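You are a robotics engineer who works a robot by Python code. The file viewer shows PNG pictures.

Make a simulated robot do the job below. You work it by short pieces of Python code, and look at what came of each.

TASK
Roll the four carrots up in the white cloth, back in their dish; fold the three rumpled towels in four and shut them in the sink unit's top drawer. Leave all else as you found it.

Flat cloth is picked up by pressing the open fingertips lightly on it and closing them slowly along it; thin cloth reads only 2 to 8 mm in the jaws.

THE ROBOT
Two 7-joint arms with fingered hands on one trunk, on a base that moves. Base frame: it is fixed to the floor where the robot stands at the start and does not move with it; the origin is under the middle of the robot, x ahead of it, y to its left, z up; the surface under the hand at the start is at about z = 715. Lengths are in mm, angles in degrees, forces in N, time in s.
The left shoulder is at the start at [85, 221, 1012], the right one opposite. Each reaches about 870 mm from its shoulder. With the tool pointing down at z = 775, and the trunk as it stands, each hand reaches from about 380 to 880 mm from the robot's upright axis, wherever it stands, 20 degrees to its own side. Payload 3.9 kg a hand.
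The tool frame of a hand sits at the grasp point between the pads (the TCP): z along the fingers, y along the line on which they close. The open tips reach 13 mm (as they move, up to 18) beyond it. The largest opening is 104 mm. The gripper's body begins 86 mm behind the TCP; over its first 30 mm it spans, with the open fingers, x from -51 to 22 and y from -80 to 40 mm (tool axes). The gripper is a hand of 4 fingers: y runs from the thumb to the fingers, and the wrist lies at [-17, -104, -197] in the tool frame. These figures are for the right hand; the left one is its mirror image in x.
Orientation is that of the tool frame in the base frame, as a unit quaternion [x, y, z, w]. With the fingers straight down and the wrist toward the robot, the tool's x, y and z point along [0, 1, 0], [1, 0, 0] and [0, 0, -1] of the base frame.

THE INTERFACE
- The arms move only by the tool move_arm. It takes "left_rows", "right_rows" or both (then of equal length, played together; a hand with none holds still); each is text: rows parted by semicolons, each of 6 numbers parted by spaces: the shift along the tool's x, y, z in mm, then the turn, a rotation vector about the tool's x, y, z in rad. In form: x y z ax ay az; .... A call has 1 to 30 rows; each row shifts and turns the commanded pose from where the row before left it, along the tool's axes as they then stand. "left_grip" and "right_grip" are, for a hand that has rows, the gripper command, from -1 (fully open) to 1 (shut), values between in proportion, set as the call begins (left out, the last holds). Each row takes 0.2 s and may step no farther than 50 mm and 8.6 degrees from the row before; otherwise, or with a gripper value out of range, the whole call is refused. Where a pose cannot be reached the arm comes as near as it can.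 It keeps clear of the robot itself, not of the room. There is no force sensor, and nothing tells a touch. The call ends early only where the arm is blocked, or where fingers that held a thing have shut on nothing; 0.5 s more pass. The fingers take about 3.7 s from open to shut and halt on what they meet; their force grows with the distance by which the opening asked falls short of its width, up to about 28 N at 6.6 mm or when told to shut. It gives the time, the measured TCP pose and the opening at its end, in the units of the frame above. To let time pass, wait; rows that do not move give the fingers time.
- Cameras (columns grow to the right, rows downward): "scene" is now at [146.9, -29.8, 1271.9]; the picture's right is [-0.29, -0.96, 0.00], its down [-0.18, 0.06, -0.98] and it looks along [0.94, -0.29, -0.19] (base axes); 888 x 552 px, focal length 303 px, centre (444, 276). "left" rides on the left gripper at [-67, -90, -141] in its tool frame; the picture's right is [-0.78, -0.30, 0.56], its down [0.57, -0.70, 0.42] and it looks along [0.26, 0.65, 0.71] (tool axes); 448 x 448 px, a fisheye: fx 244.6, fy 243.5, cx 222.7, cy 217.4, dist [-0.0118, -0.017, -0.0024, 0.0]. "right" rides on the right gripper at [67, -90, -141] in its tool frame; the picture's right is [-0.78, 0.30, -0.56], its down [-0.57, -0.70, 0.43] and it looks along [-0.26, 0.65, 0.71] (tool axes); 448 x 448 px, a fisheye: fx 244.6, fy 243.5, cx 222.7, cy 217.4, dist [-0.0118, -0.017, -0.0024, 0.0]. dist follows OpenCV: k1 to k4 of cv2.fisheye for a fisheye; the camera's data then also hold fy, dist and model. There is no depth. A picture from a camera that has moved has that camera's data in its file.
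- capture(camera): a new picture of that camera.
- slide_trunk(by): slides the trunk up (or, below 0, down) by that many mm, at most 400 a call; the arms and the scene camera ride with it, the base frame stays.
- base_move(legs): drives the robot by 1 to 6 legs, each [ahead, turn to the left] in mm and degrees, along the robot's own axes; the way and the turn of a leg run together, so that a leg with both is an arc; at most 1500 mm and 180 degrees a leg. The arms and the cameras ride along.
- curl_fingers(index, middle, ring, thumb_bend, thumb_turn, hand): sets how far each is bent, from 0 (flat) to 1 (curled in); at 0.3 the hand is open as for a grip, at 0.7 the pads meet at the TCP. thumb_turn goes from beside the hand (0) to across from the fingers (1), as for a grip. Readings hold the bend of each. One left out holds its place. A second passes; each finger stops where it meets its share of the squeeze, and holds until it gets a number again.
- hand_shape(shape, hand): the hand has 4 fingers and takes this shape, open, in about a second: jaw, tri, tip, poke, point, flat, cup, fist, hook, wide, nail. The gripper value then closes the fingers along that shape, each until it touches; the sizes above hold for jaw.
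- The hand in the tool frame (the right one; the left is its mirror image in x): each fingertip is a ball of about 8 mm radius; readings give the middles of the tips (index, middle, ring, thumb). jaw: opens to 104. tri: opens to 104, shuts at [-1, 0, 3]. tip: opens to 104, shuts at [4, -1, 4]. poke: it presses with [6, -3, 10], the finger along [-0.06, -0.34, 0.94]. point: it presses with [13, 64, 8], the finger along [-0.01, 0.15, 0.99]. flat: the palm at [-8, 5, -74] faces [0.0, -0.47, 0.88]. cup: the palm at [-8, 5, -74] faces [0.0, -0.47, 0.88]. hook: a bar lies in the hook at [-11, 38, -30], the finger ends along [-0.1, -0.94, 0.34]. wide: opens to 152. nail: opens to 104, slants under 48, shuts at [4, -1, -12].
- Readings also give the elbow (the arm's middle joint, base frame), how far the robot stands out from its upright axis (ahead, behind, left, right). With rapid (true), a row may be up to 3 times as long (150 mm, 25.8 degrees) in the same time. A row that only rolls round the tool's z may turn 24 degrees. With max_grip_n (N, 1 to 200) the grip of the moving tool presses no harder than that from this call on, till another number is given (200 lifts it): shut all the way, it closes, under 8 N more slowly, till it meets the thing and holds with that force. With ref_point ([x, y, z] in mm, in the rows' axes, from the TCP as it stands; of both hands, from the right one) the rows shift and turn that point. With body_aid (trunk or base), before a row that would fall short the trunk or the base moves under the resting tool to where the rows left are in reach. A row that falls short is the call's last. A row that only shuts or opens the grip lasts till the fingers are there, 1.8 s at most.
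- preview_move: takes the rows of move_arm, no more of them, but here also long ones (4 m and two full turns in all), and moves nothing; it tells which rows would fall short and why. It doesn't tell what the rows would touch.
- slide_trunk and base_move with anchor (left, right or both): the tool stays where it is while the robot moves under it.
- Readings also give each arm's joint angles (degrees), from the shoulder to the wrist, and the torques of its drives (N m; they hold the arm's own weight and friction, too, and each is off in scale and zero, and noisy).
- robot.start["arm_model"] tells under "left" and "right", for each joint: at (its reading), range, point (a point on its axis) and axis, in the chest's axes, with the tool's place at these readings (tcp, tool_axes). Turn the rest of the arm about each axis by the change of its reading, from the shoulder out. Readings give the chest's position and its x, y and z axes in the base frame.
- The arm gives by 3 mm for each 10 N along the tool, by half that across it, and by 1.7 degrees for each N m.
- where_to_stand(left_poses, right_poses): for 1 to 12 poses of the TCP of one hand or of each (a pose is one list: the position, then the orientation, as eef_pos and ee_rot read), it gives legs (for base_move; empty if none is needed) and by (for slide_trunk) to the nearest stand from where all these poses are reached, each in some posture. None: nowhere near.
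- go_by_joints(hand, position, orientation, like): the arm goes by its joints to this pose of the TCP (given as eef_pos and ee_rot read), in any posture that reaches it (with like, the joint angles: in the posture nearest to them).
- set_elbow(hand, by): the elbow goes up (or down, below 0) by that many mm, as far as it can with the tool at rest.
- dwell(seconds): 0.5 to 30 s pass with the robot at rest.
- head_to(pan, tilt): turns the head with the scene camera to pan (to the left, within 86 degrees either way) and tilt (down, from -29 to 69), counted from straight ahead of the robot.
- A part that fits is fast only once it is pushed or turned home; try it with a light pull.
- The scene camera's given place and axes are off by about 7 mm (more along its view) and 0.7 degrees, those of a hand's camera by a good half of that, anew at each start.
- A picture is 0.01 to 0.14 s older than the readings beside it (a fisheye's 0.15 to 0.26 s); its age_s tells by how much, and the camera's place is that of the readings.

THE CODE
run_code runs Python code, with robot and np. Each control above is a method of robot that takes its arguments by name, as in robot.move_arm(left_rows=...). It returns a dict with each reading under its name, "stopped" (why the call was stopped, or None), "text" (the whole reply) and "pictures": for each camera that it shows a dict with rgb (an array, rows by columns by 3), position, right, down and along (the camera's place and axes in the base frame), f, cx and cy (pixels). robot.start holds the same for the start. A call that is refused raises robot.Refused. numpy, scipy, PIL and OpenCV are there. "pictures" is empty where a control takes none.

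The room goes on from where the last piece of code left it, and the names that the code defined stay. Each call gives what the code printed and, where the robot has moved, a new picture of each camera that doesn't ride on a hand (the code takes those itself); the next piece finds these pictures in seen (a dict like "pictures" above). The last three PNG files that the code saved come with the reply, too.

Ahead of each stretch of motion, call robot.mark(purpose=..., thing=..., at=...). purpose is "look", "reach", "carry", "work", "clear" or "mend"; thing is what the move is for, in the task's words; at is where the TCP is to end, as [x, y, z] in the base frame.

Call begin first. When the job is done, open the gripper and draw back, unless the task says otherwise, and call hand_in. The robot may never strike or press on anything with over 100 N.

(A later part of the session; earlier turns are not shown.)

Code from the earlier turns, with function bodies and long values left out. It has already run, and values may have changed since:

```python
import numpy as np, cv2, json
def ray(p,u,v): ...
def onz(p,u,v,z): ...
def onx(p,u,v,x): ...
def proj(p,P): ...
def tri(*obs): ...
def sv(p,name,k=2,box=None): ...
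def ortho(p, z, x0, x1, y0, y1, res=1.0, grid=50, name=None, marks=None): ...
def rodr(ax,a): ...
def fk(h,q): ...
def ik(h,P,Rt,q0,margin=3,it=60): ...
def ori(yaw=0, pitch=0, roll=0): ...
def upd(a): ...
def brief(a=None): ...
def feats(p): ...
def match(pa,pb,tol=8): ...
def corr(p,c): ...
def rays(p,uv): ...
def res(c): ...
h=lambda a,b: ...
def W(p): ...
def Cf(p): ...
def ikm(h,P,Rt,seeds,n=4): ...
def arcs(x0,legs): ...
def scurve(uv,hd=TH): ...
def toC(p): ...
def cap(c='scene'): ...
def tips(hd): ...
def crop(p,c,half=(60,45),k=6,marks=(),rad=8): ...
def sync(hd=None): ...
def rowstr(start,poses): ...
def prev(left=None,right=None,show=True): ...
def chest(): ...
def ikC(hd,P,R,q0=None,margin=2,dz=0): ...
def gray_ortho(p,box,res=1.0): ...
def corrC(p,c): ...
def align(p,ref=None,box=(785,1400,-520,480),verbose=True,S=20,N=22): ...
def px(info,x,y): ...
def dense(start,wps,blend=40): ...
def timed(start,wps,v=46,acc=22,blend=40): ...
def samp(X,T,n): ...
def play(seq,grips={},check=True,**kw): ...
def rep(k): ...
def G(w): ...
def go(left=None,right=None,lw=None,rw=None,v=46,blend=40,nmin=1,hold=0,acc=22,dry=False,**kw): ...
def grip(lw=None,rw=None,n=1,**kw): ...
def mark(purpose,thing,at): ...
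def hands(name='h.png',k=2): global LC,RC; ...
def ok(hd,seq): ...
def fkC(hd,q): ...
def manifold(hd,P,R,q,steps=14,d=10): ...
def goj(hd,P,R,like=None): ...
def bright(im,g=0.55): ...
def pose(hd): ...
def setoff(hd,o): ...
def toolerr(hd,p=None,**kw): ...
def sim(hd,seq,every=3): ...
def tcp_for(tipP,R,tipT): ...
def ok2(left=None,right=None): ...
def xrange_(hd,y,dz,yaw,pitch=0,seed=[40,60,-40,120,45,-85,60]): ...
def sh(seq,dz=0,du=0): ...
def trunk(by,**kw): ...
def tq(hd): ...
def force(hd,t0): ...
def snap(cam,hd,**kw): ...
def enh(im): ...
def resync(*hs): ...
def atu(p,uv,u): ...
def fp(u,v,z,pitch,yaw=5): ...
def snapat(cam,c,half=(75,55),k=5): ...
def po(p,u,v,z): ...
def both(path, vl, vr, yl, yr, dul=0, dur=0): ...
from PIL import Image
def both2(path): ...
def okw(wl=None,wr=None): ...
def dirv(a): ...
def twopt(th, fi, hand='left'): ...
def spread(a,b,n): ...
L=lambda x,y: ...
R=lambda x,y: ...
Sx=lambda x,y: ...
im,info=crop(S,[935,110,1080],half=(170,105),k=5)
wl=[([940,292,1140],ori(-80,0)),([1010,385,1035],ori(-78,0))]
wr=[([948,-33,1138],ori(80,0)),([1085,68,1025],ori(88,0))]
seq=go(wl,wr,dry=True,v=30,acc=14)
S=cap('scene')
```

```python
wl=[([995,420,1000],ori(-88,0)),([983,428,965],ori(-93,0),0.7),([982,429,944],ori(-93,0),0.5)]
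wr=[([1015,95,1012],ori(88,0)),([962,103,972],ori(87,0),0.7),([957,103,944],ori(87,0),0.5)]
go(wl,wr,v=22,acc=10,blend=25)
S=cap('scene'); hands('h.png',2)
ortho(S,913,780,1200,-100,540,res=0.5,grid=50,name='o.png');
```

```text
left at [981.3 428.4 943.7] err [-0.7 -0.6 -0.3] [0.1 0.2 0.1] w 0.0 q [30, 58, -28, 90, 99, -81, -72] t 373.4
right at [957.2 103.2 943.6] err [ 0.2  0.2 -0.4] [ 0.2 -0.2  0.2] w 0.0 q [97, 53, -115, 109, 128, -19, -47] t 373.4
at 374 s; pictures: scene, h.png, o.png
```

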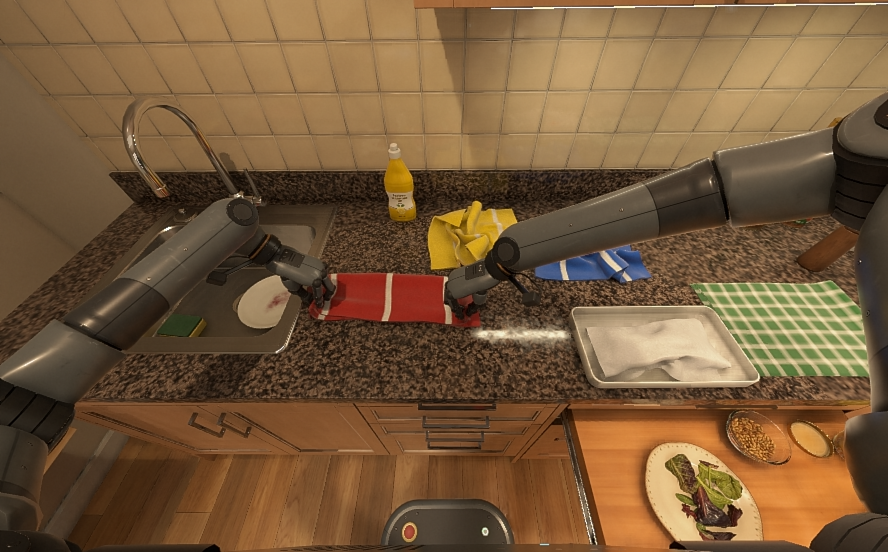

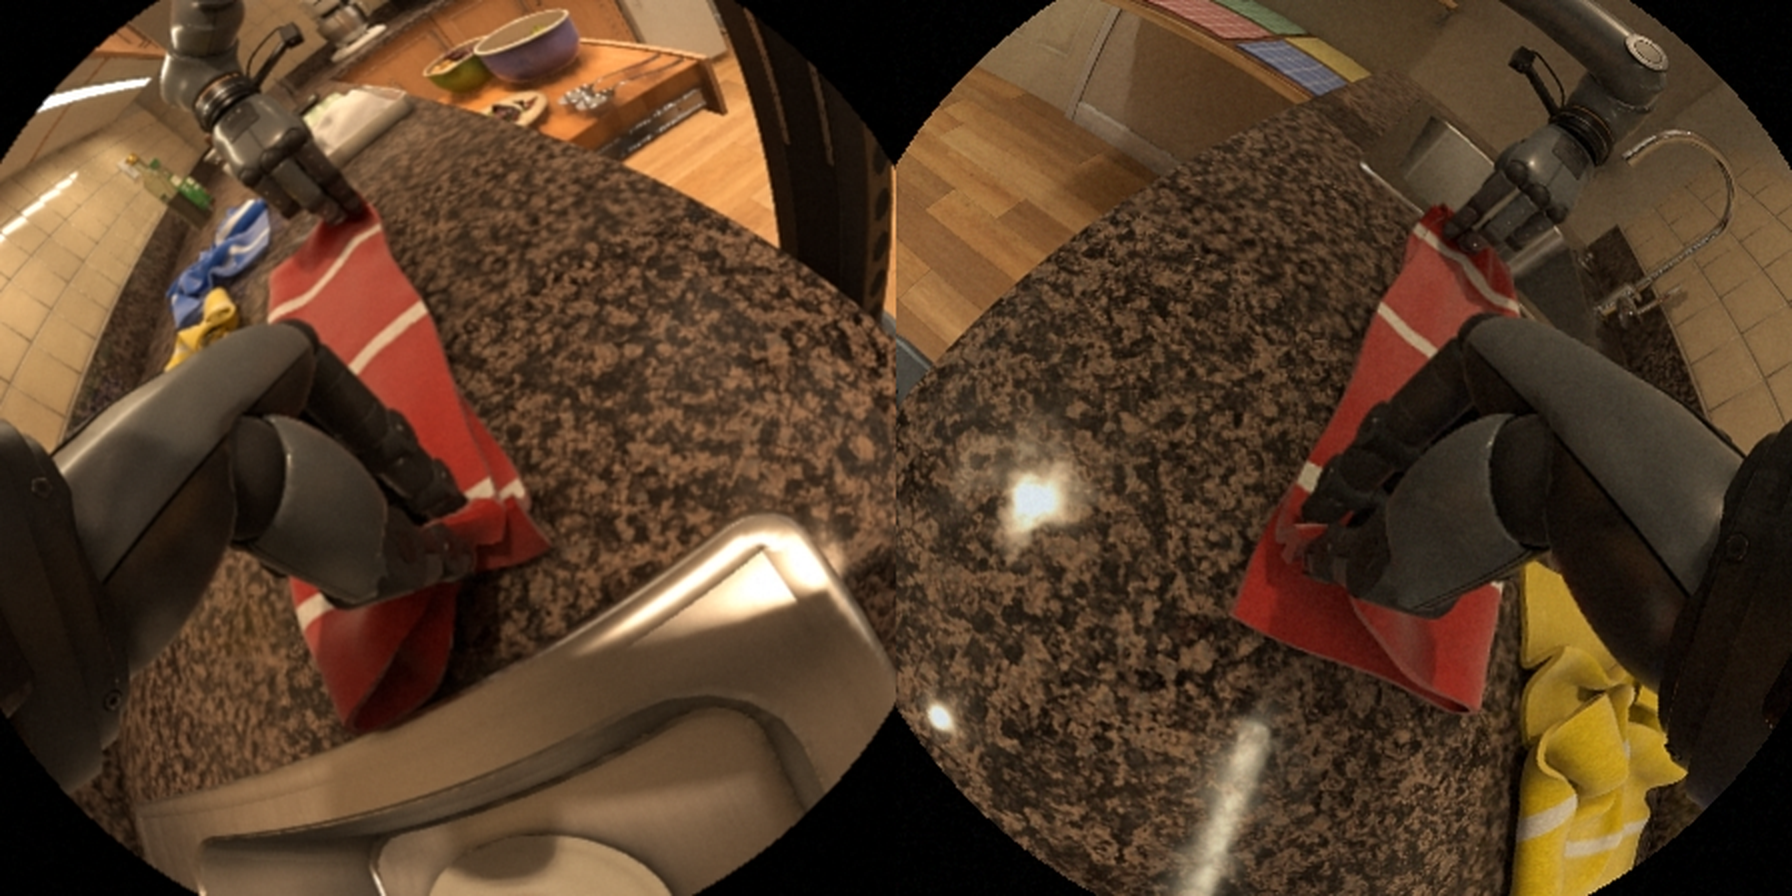

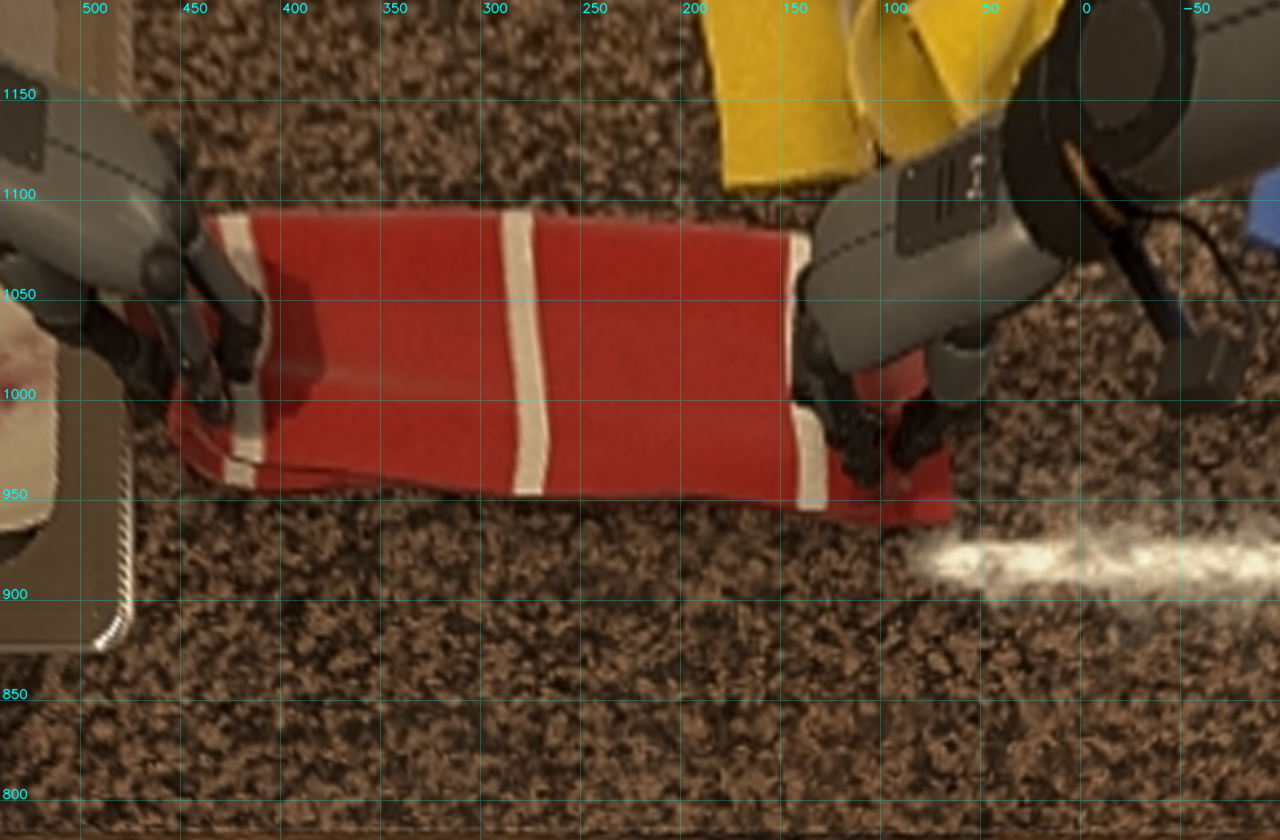

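```python
import inspect
print(pose('left'), pose('right'))
s=cap('scene')
from PIL import Image
Image.fromarray(s['rgb']).resize((1776,1104),Image.LANCZOS).save('s.png')
hands('h.png',2)
```

```text
(array([981.25872223, 428.41903134, 943.7       ]), array([[ 0.99873261, -0.05016774, -0.00404607],
       [-0.05016034, -0.99873935,  0.00190849],
       [-0.00413672, -0.00170312, -0.99998999]])) (array([957.24295451, 103.18175828, 943.6       ]), array([[-0.99883186,  0.04816288,  0.0039048 ],
       [ 0.04817882,  0.99883033,  0.00409608],
       [-0.00370296,  0.00427942, -0.99998399]]))
at 374 s; pictures: s.png, h.png
```

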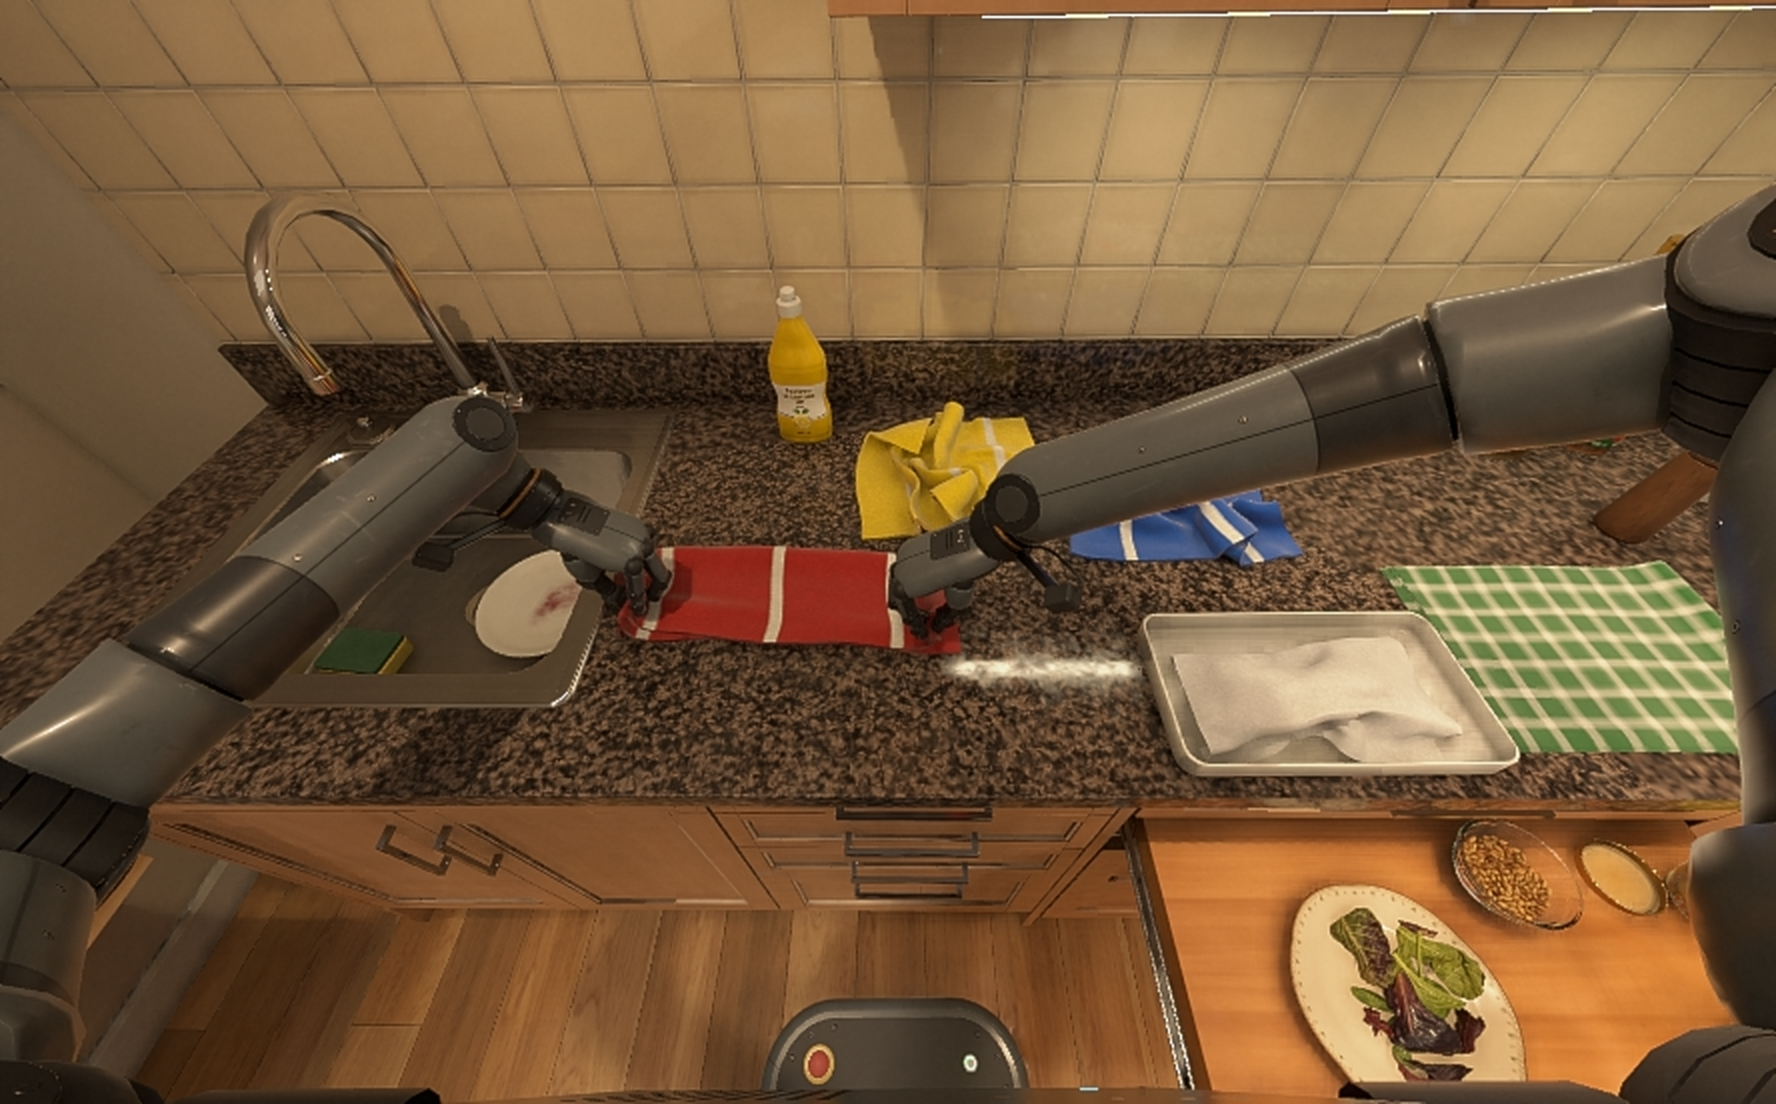

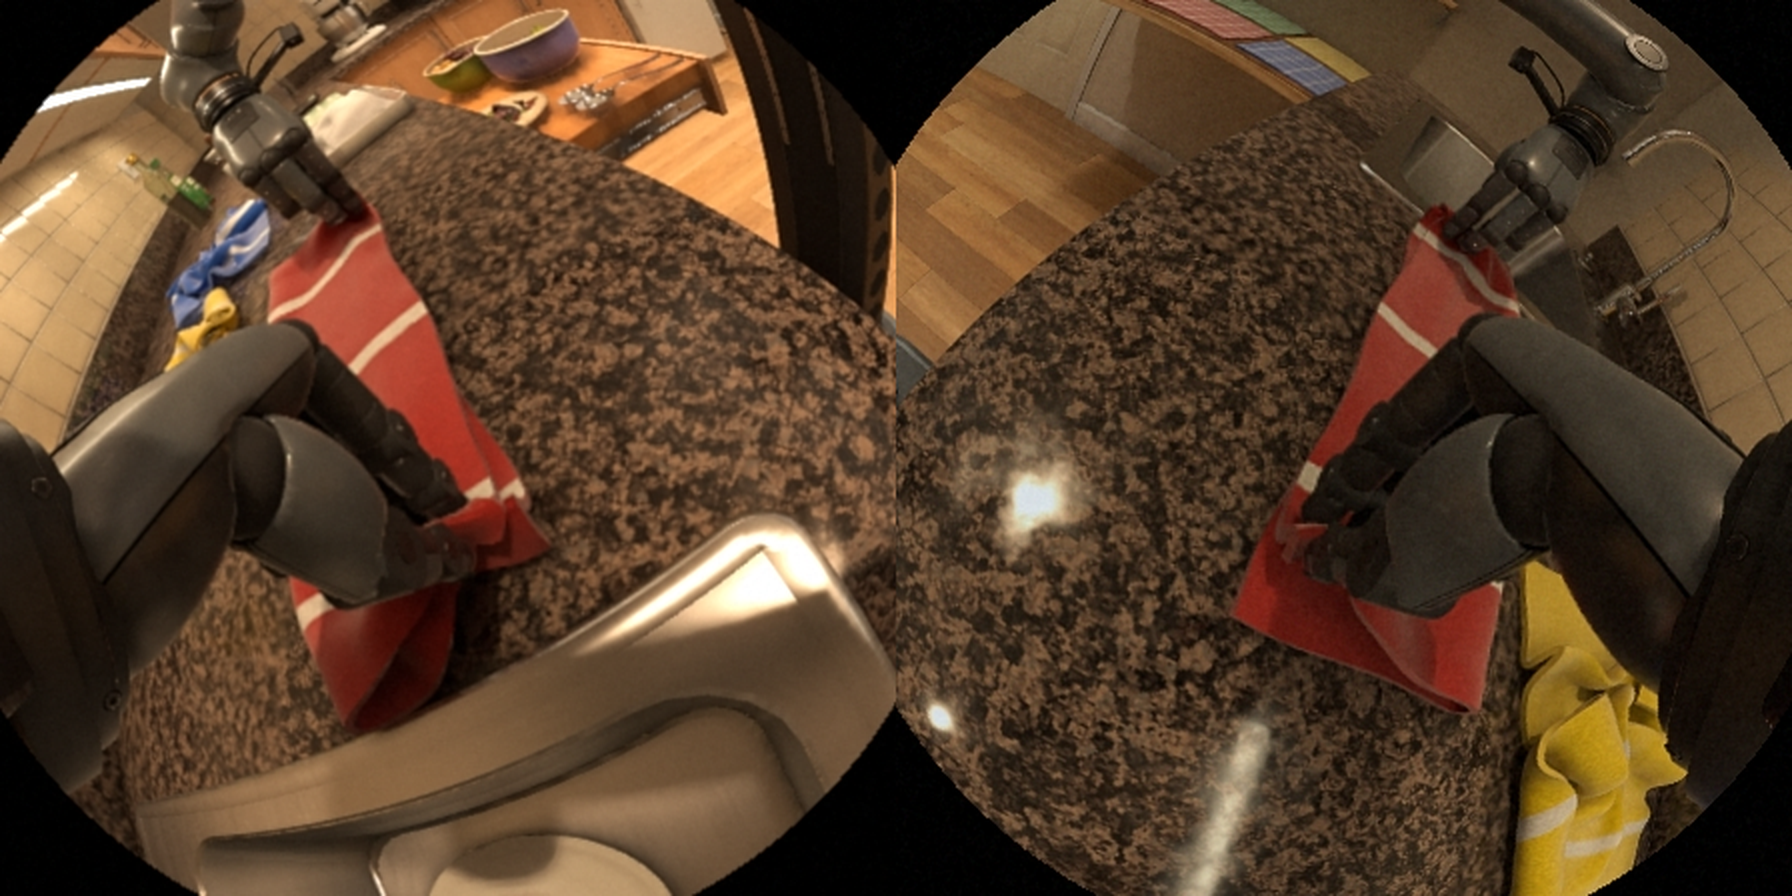

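```python
mark('clear','red towel',[980,440,1010])
r=go(left=[([982,431,966],ori(-93,0))],right=[([957,101,966],ori(87,0))],v=14,nmin=2)
r=go(left=[([982,438,972],ori(-93,0)),([982,446,985],ori(-93,0))],right=[([957,94,972],ori(87,0)),([957,86,985],ori(87,0))],lw=50,rw=50,nmin=9)
hands('h.png',2)
```

```text
left at [980.8 430.8 965.2] err [-1.2 -0.2 -0.8] [-0.   0.2 -0.2] w 0.0 q [31, 60, -27, 92, 101, -82, -71] t 374.4
right at [957.7 101.4 965.3] err [ 0.7  0.4 -0.7] [ 0.2 -0.2  0.2] w 0.0 q [99, 56, -114, 111, 128, -21, -45] t 374.4
left at [981.  445.6 984. ] err [-1.  -0.4 -1. ] [-0.   0.2 -0.2] w 51.0 q [31, 62, -26, 91, 103, -85, -72] t 376.9
right at [957.2  85.8 984.8] err [ 0.2 -0.2 -0.2] [ 0.2 -0.1  0.2] w 50.1 q [100, 60, -113, 113, 129, -24, -46] t 376.9
at 377 s; pictures: scene, h.png
```

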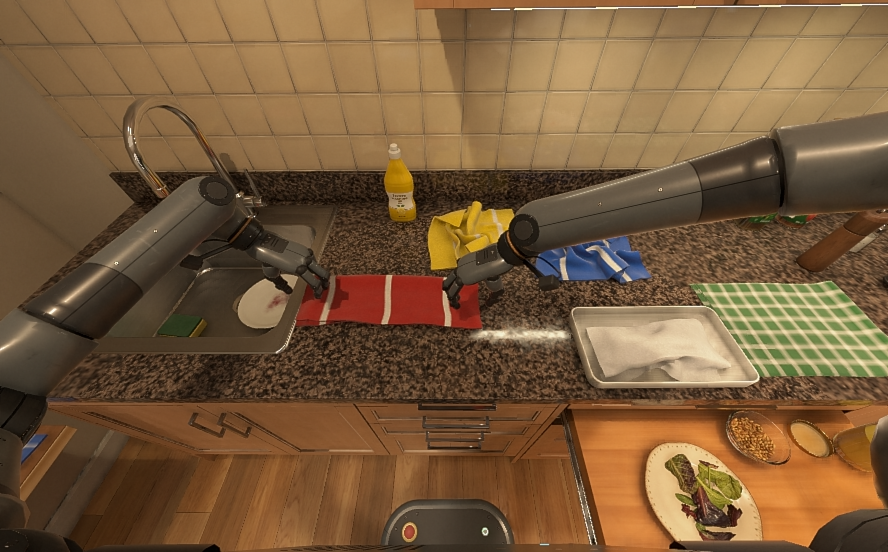

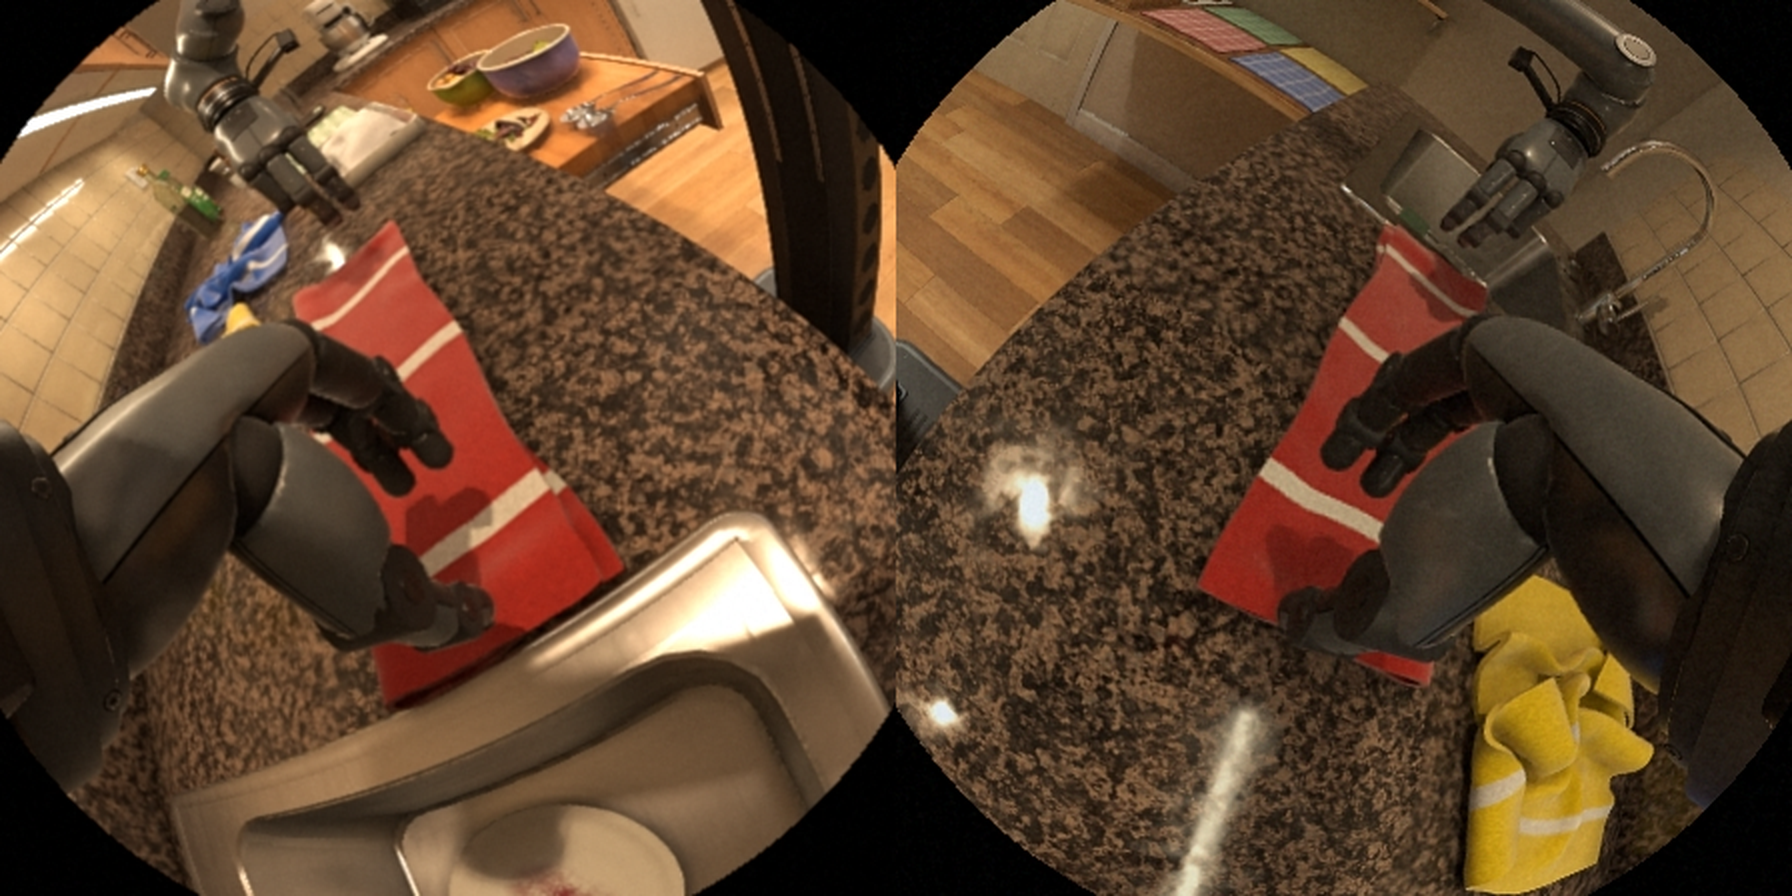

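```python
s=cap('scene')
oL,La=toolerr('left',LC,box=(785,1400,-200,900)); oR,Ra=toolerr('right',RC)
ims=[bright(ortho(p,914,860,1160,0,560,res=0.6,grid=20),0.75) for p in (s,La,Ra)]
Image.fromarray(np.vstack(ims)).save('o.png')
```

```text
n 93 med 0.08 c [-0.17  0.43 -0.27 -6.41  4.66 -1.44]
left camera says TCP shift [-7.9  4.  -1.6] OFF [-8.5  3.8 -2.7]
n 65 med 0.26 c [ 0.06 -0.79  0.1   5.52  5.16 -0.84]
right camera says TCP shift [7.3 5.4 0.3] OFF [7.5 4.8 0.1]
at 377 s; pictures: o.png
```

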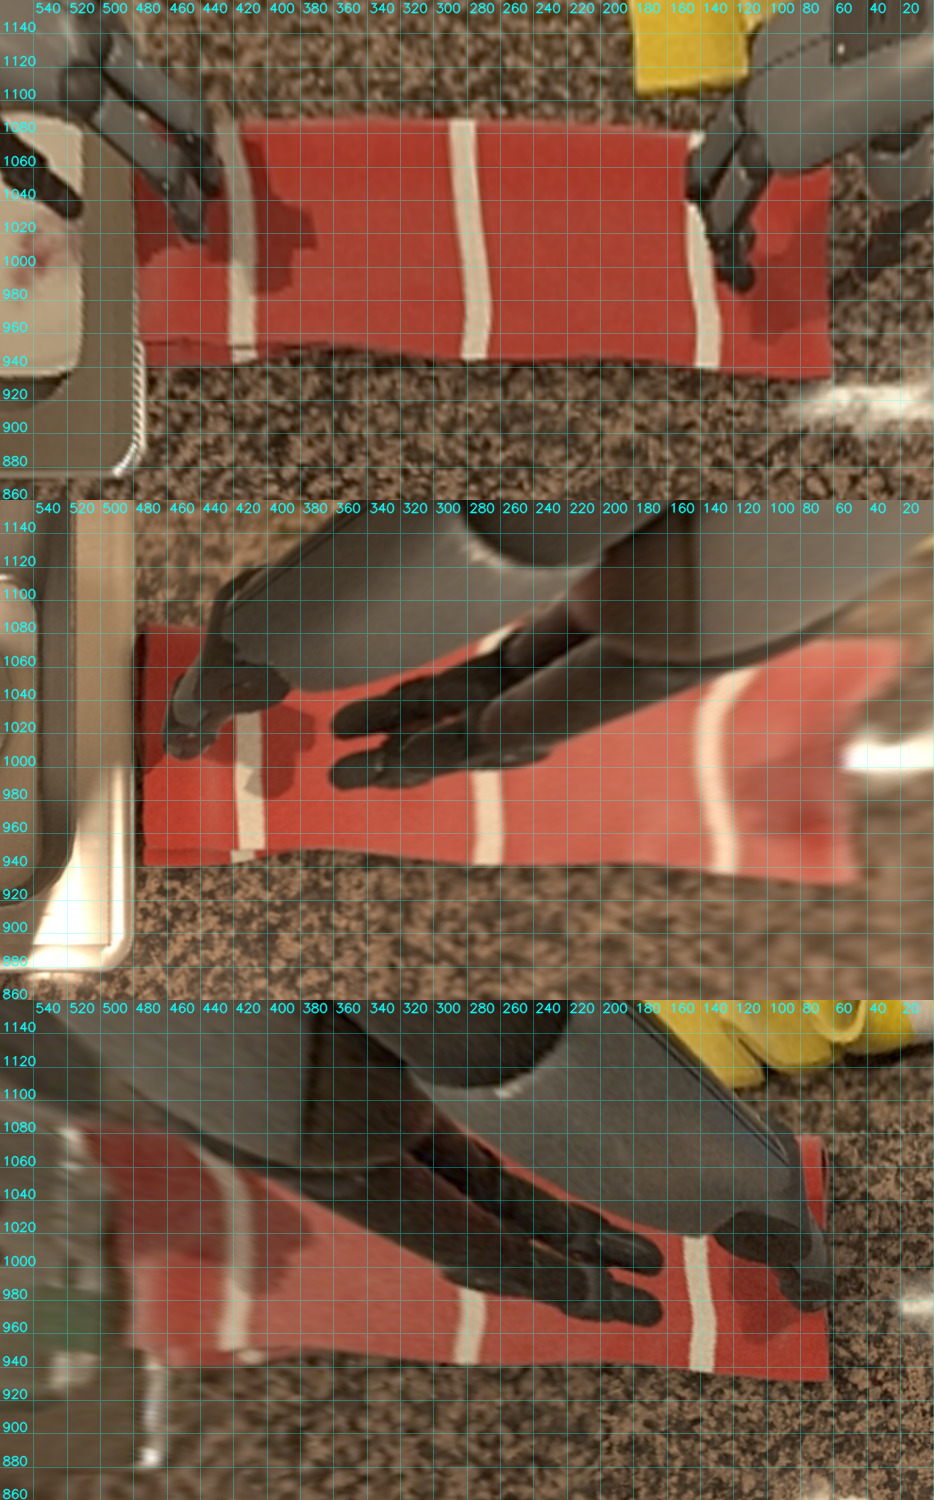

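```python
a=Image.fromarray(bright(Ra['rgb'],0.8)).crop((260,260,420,448)).resize((960,1128),Image.BICUBIC)
b=Image.fromarray(bright(s['rgb'],0.8)).crop((410,180,560,290)).resize((900,660),Image.BICUBIC)
im=Image.new('RGB',(1860,1128)); im.paste(a,(0,0)); im.paste(b,(960,0)); im.save('c.png')
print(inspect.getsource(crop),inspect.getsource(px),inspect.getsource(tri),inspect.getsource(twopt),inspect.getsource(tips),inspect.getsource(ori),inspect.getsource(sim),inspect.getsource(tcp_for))
YR0,YS0=Ra,s
```

```text
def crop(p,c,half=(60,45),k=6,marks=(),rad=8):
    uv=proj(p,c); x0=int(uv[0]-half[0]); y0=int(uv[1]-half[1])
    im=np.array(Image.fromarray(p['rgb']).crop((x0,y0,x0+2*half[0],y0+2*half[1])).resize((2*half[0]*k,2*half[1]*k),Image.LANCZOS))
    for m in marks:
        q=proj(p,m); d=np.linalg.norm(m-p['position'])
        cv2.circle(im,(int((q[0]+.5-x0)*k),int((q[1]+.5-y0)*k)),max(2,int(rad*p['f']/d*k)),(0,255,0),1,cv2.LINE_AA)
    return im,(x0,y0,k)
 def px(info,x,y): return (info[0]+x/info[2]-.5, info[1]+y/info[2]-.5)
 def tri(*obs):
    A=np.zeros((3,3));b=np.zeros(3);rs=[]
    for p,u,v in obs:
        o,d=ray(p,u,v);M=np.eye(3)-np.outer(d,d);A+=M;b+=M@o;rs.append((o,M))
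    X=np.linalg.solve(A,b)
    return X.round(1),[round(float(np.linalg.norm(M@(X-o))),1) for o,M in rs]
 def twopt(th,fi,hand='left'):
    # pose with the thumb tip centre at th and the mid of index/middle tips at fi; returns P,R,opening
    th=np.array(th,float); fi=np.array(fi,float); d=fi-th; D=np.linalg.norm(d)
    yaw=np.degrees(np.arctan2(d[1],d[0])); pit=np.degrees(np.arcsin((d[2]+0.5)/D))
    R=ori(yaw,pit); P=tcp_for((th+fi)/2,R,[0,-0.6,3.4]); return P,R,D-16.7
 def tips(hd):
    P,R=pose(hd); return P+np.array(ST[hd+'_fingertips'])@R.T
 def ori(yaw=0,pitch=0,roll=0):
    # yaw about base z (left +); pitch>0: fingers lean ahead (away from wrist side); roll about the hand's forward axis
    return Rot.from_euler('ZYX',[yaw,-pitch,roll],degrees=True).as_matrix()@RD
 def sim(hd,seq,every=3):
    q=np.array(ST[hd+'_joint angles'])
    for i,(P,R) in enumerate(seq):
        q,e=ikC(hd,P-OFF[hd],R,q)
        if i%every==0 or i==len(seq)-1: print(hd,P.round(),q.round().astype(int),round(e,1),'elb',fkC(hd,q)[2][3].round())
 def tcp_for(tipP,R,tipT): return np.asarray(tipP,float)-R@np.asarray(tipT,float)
at 377 s; pictures: c.png
```

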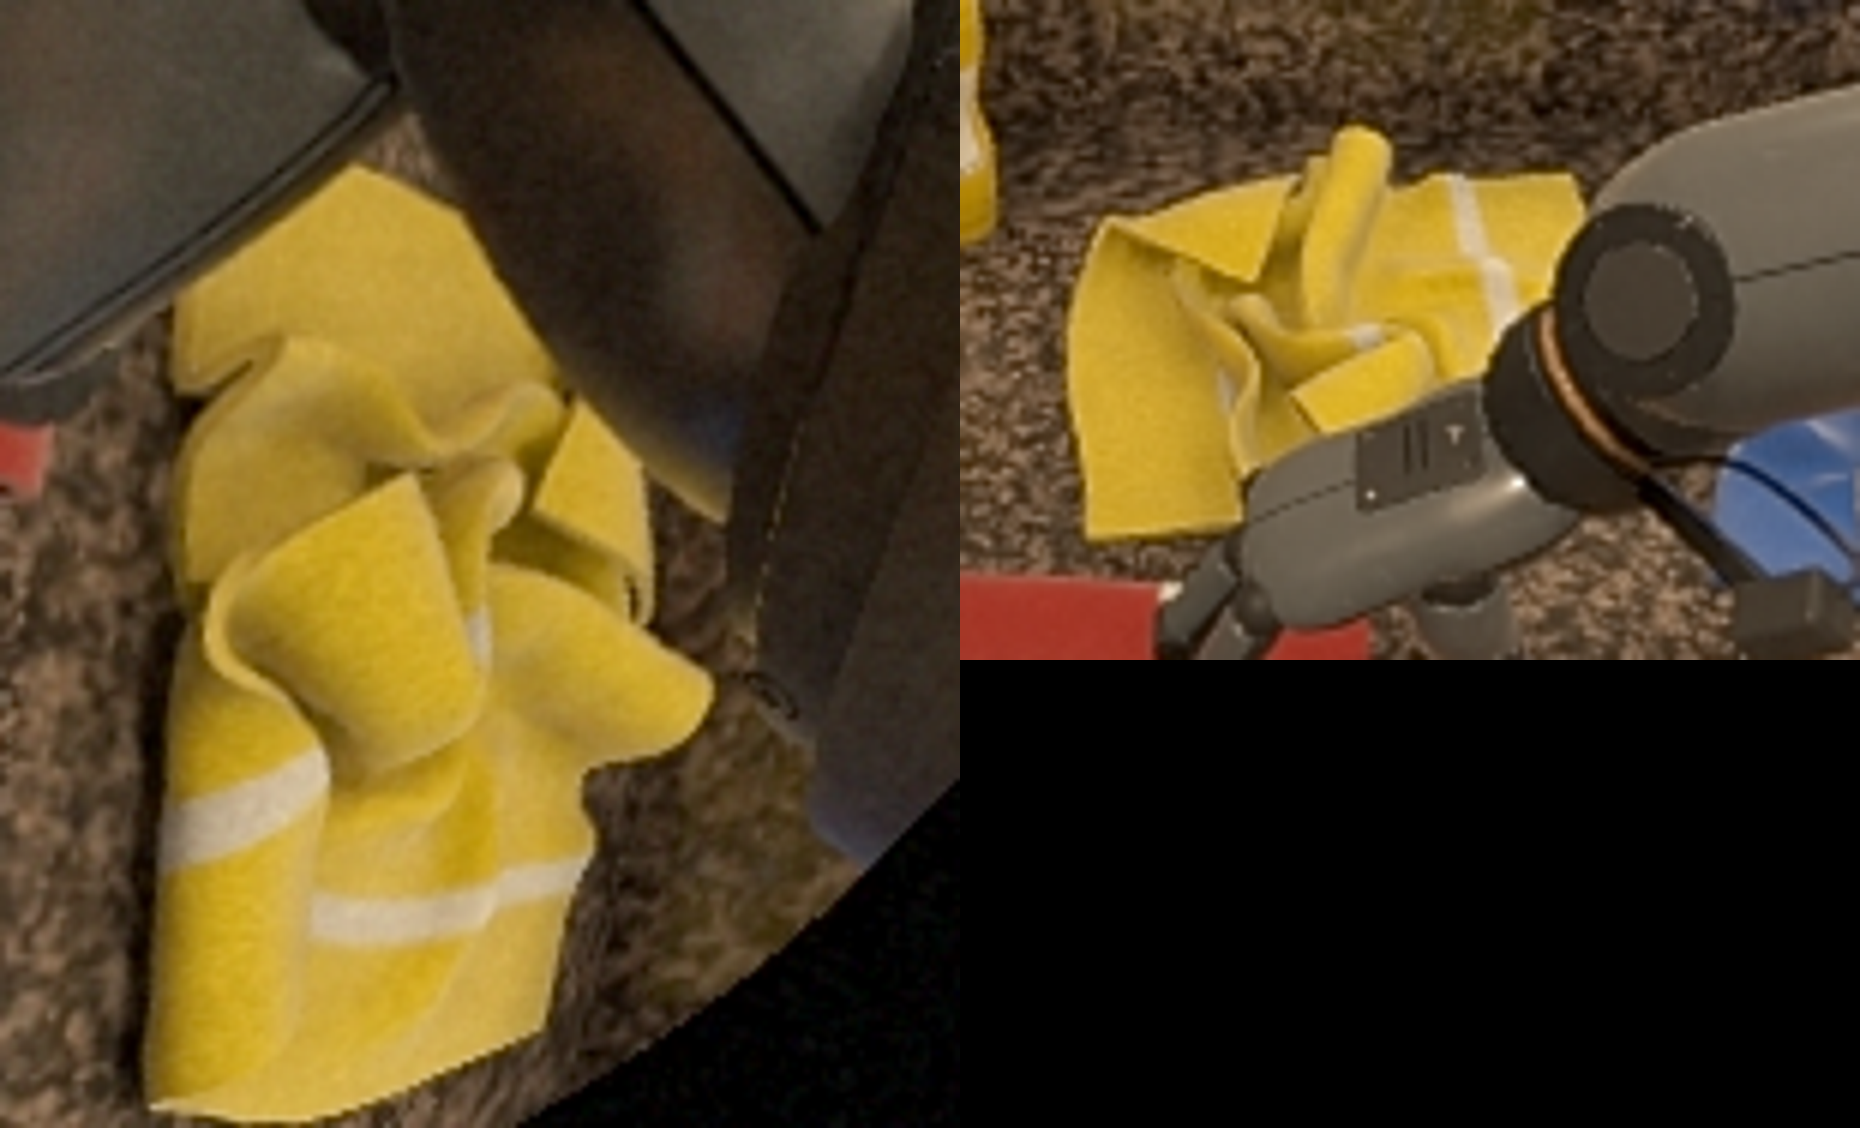

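```python
mark('reach','red towel',[1005,270,923])
RM=ori(-91.5,0)
wl=[([995,340,985],RM),([1005,270,965],RM),([1005,270,938],RM,0.6)]
wr=[([990,-10,1010],ori(75,0)),([1030,-110,1010],ori(62,0))]
print(okw(wl[:2],wr))
r=go(left=wl,right=wr,lw=70,blend=30)
hands('h.png',2)
oL,La=toolerr('left',LC,box=(785,1400,-200,900))
s=cap('scene')
print(tips('left'))
im,info=crop(La,np.array([1005,270,915.]),(110,110),4,marks=[np.array([1014,270,915.])]+[np.array([t[0],t[1],915]) for t in tips('left')[[0,1,3]]],rad=4)
Image.fromarray(im).save('c.png')
```

```text
OK
left at [1004.1  269.3  936.8] err [-0.9 -0.7 -1.2] [-0.1  0.1 -0.1] w 68.6 q [39, 44, -39, 92, 88, -73, -55] t 378.9
right at [1030.6 -110.4 1009.8] err [ 0.6 -0.4 -0.2] [0.2 0.2 0.4] w 50.1 q [96, 80, -114, 103, 137, -32, -52] t 378.9
n 98 med 0.08 c [-0.34  0.77 -0.19 -5.03  5.86 -2.95]
left camera says TCP shift [-7.2  4.8 -3.3] OFF [-8.5  3.8 -2.7]
[[ 992.22532515  227.28637191  932.90973886]
 [1014.3229536   226.8662385   933.26793579]
 [1034.51384642  275.83970567  990.42795119]
 [1005.61995223  312.24658478  934.20827464]]
at 379 s; pictures: scene, h.png, c.png
```

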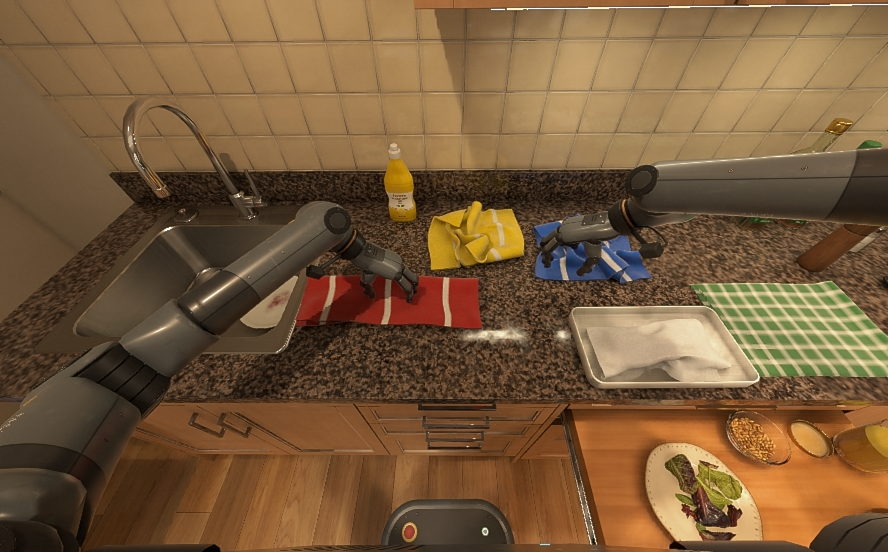

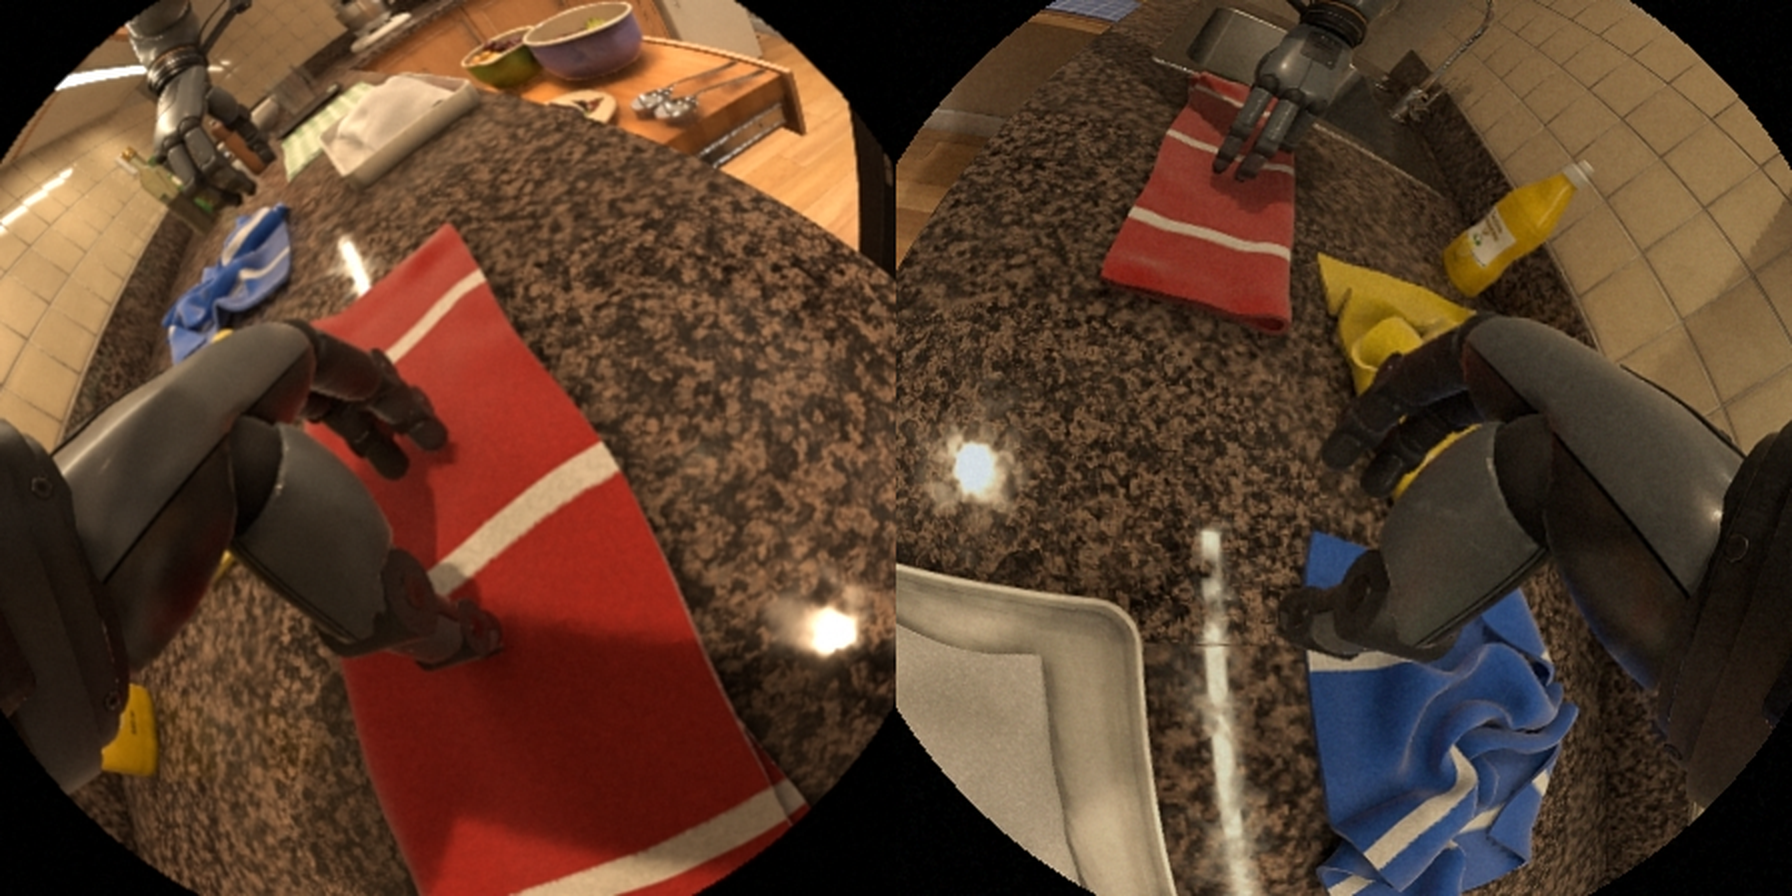

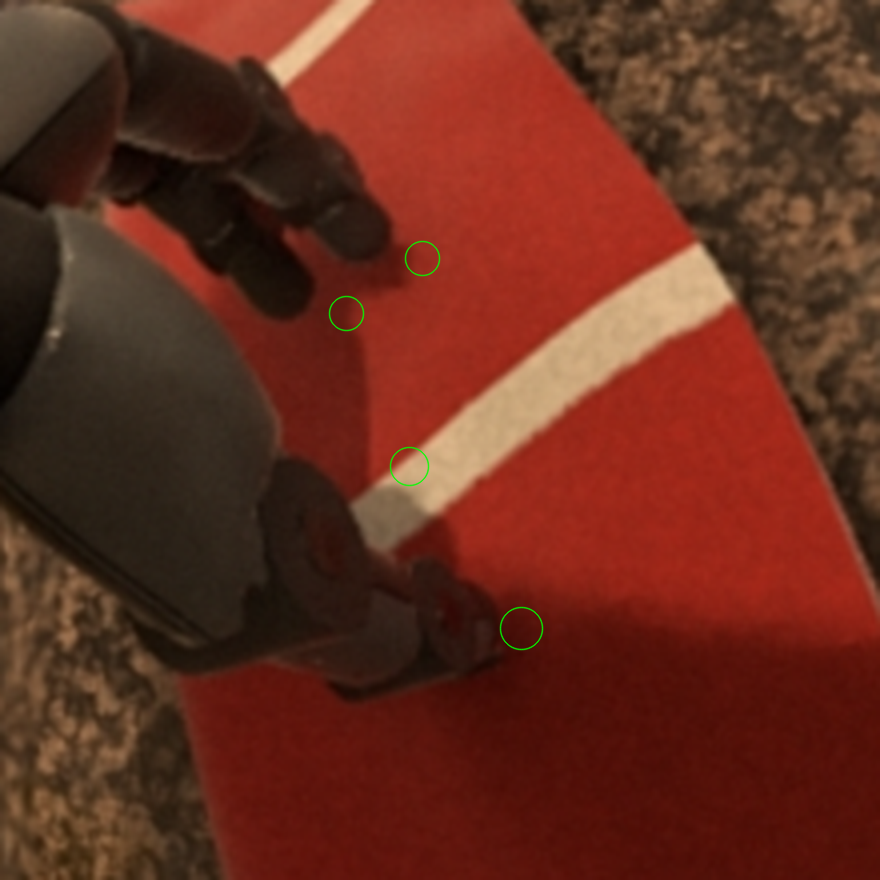

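```python
r=go(left=[([1005.5,269,923.2],RM)],v=8,nmin=2)
print(tips('left').round(1))
dz=pose('left')[0][2]-923.2
print('deflection',dz+1.0)
if dz>-0.5:
    r=grip(lw=0,n=15,max_grip_n=7)
    mark('work','red towel',[1000,280,1000])
    r=go(left=[([1005.5,269,985],RM)],v=16,acc=8,lw=0,max_grip_n=200)
hands('h.png',2)
```

```text
left at [1004.6  268.6  926.1] err [-0.9 -0.4  2.9] [-0.1 -0.1 -0.1] w 68.5 q [38, 43, -40, 91, 87, -72, -56] t 379.9
[[ 992.7  226.6  922.2]
 [1014.4  226.1  923.2]
 [1034.8  275.2  979.8]
 [1006.4  313.   922.9]]
deflection 3.8999999999998636
left at [1004.5  267.1  927.1] err [-1.  -1.9  3.9] [-0.1 -0.2 -0.2] w 6.3 q [38, 43, -40, 91, 87, -72, -56] t 386.2
left at [1004.3  268.8  984.3] err [-1.2 -0.2 -0.7] [-0.1 -0.   0. ] w 0.0 q [41, 46, -36, 96, 90, -77, -51] t 387.9
at 388 s; pictures: scene, h.png
```

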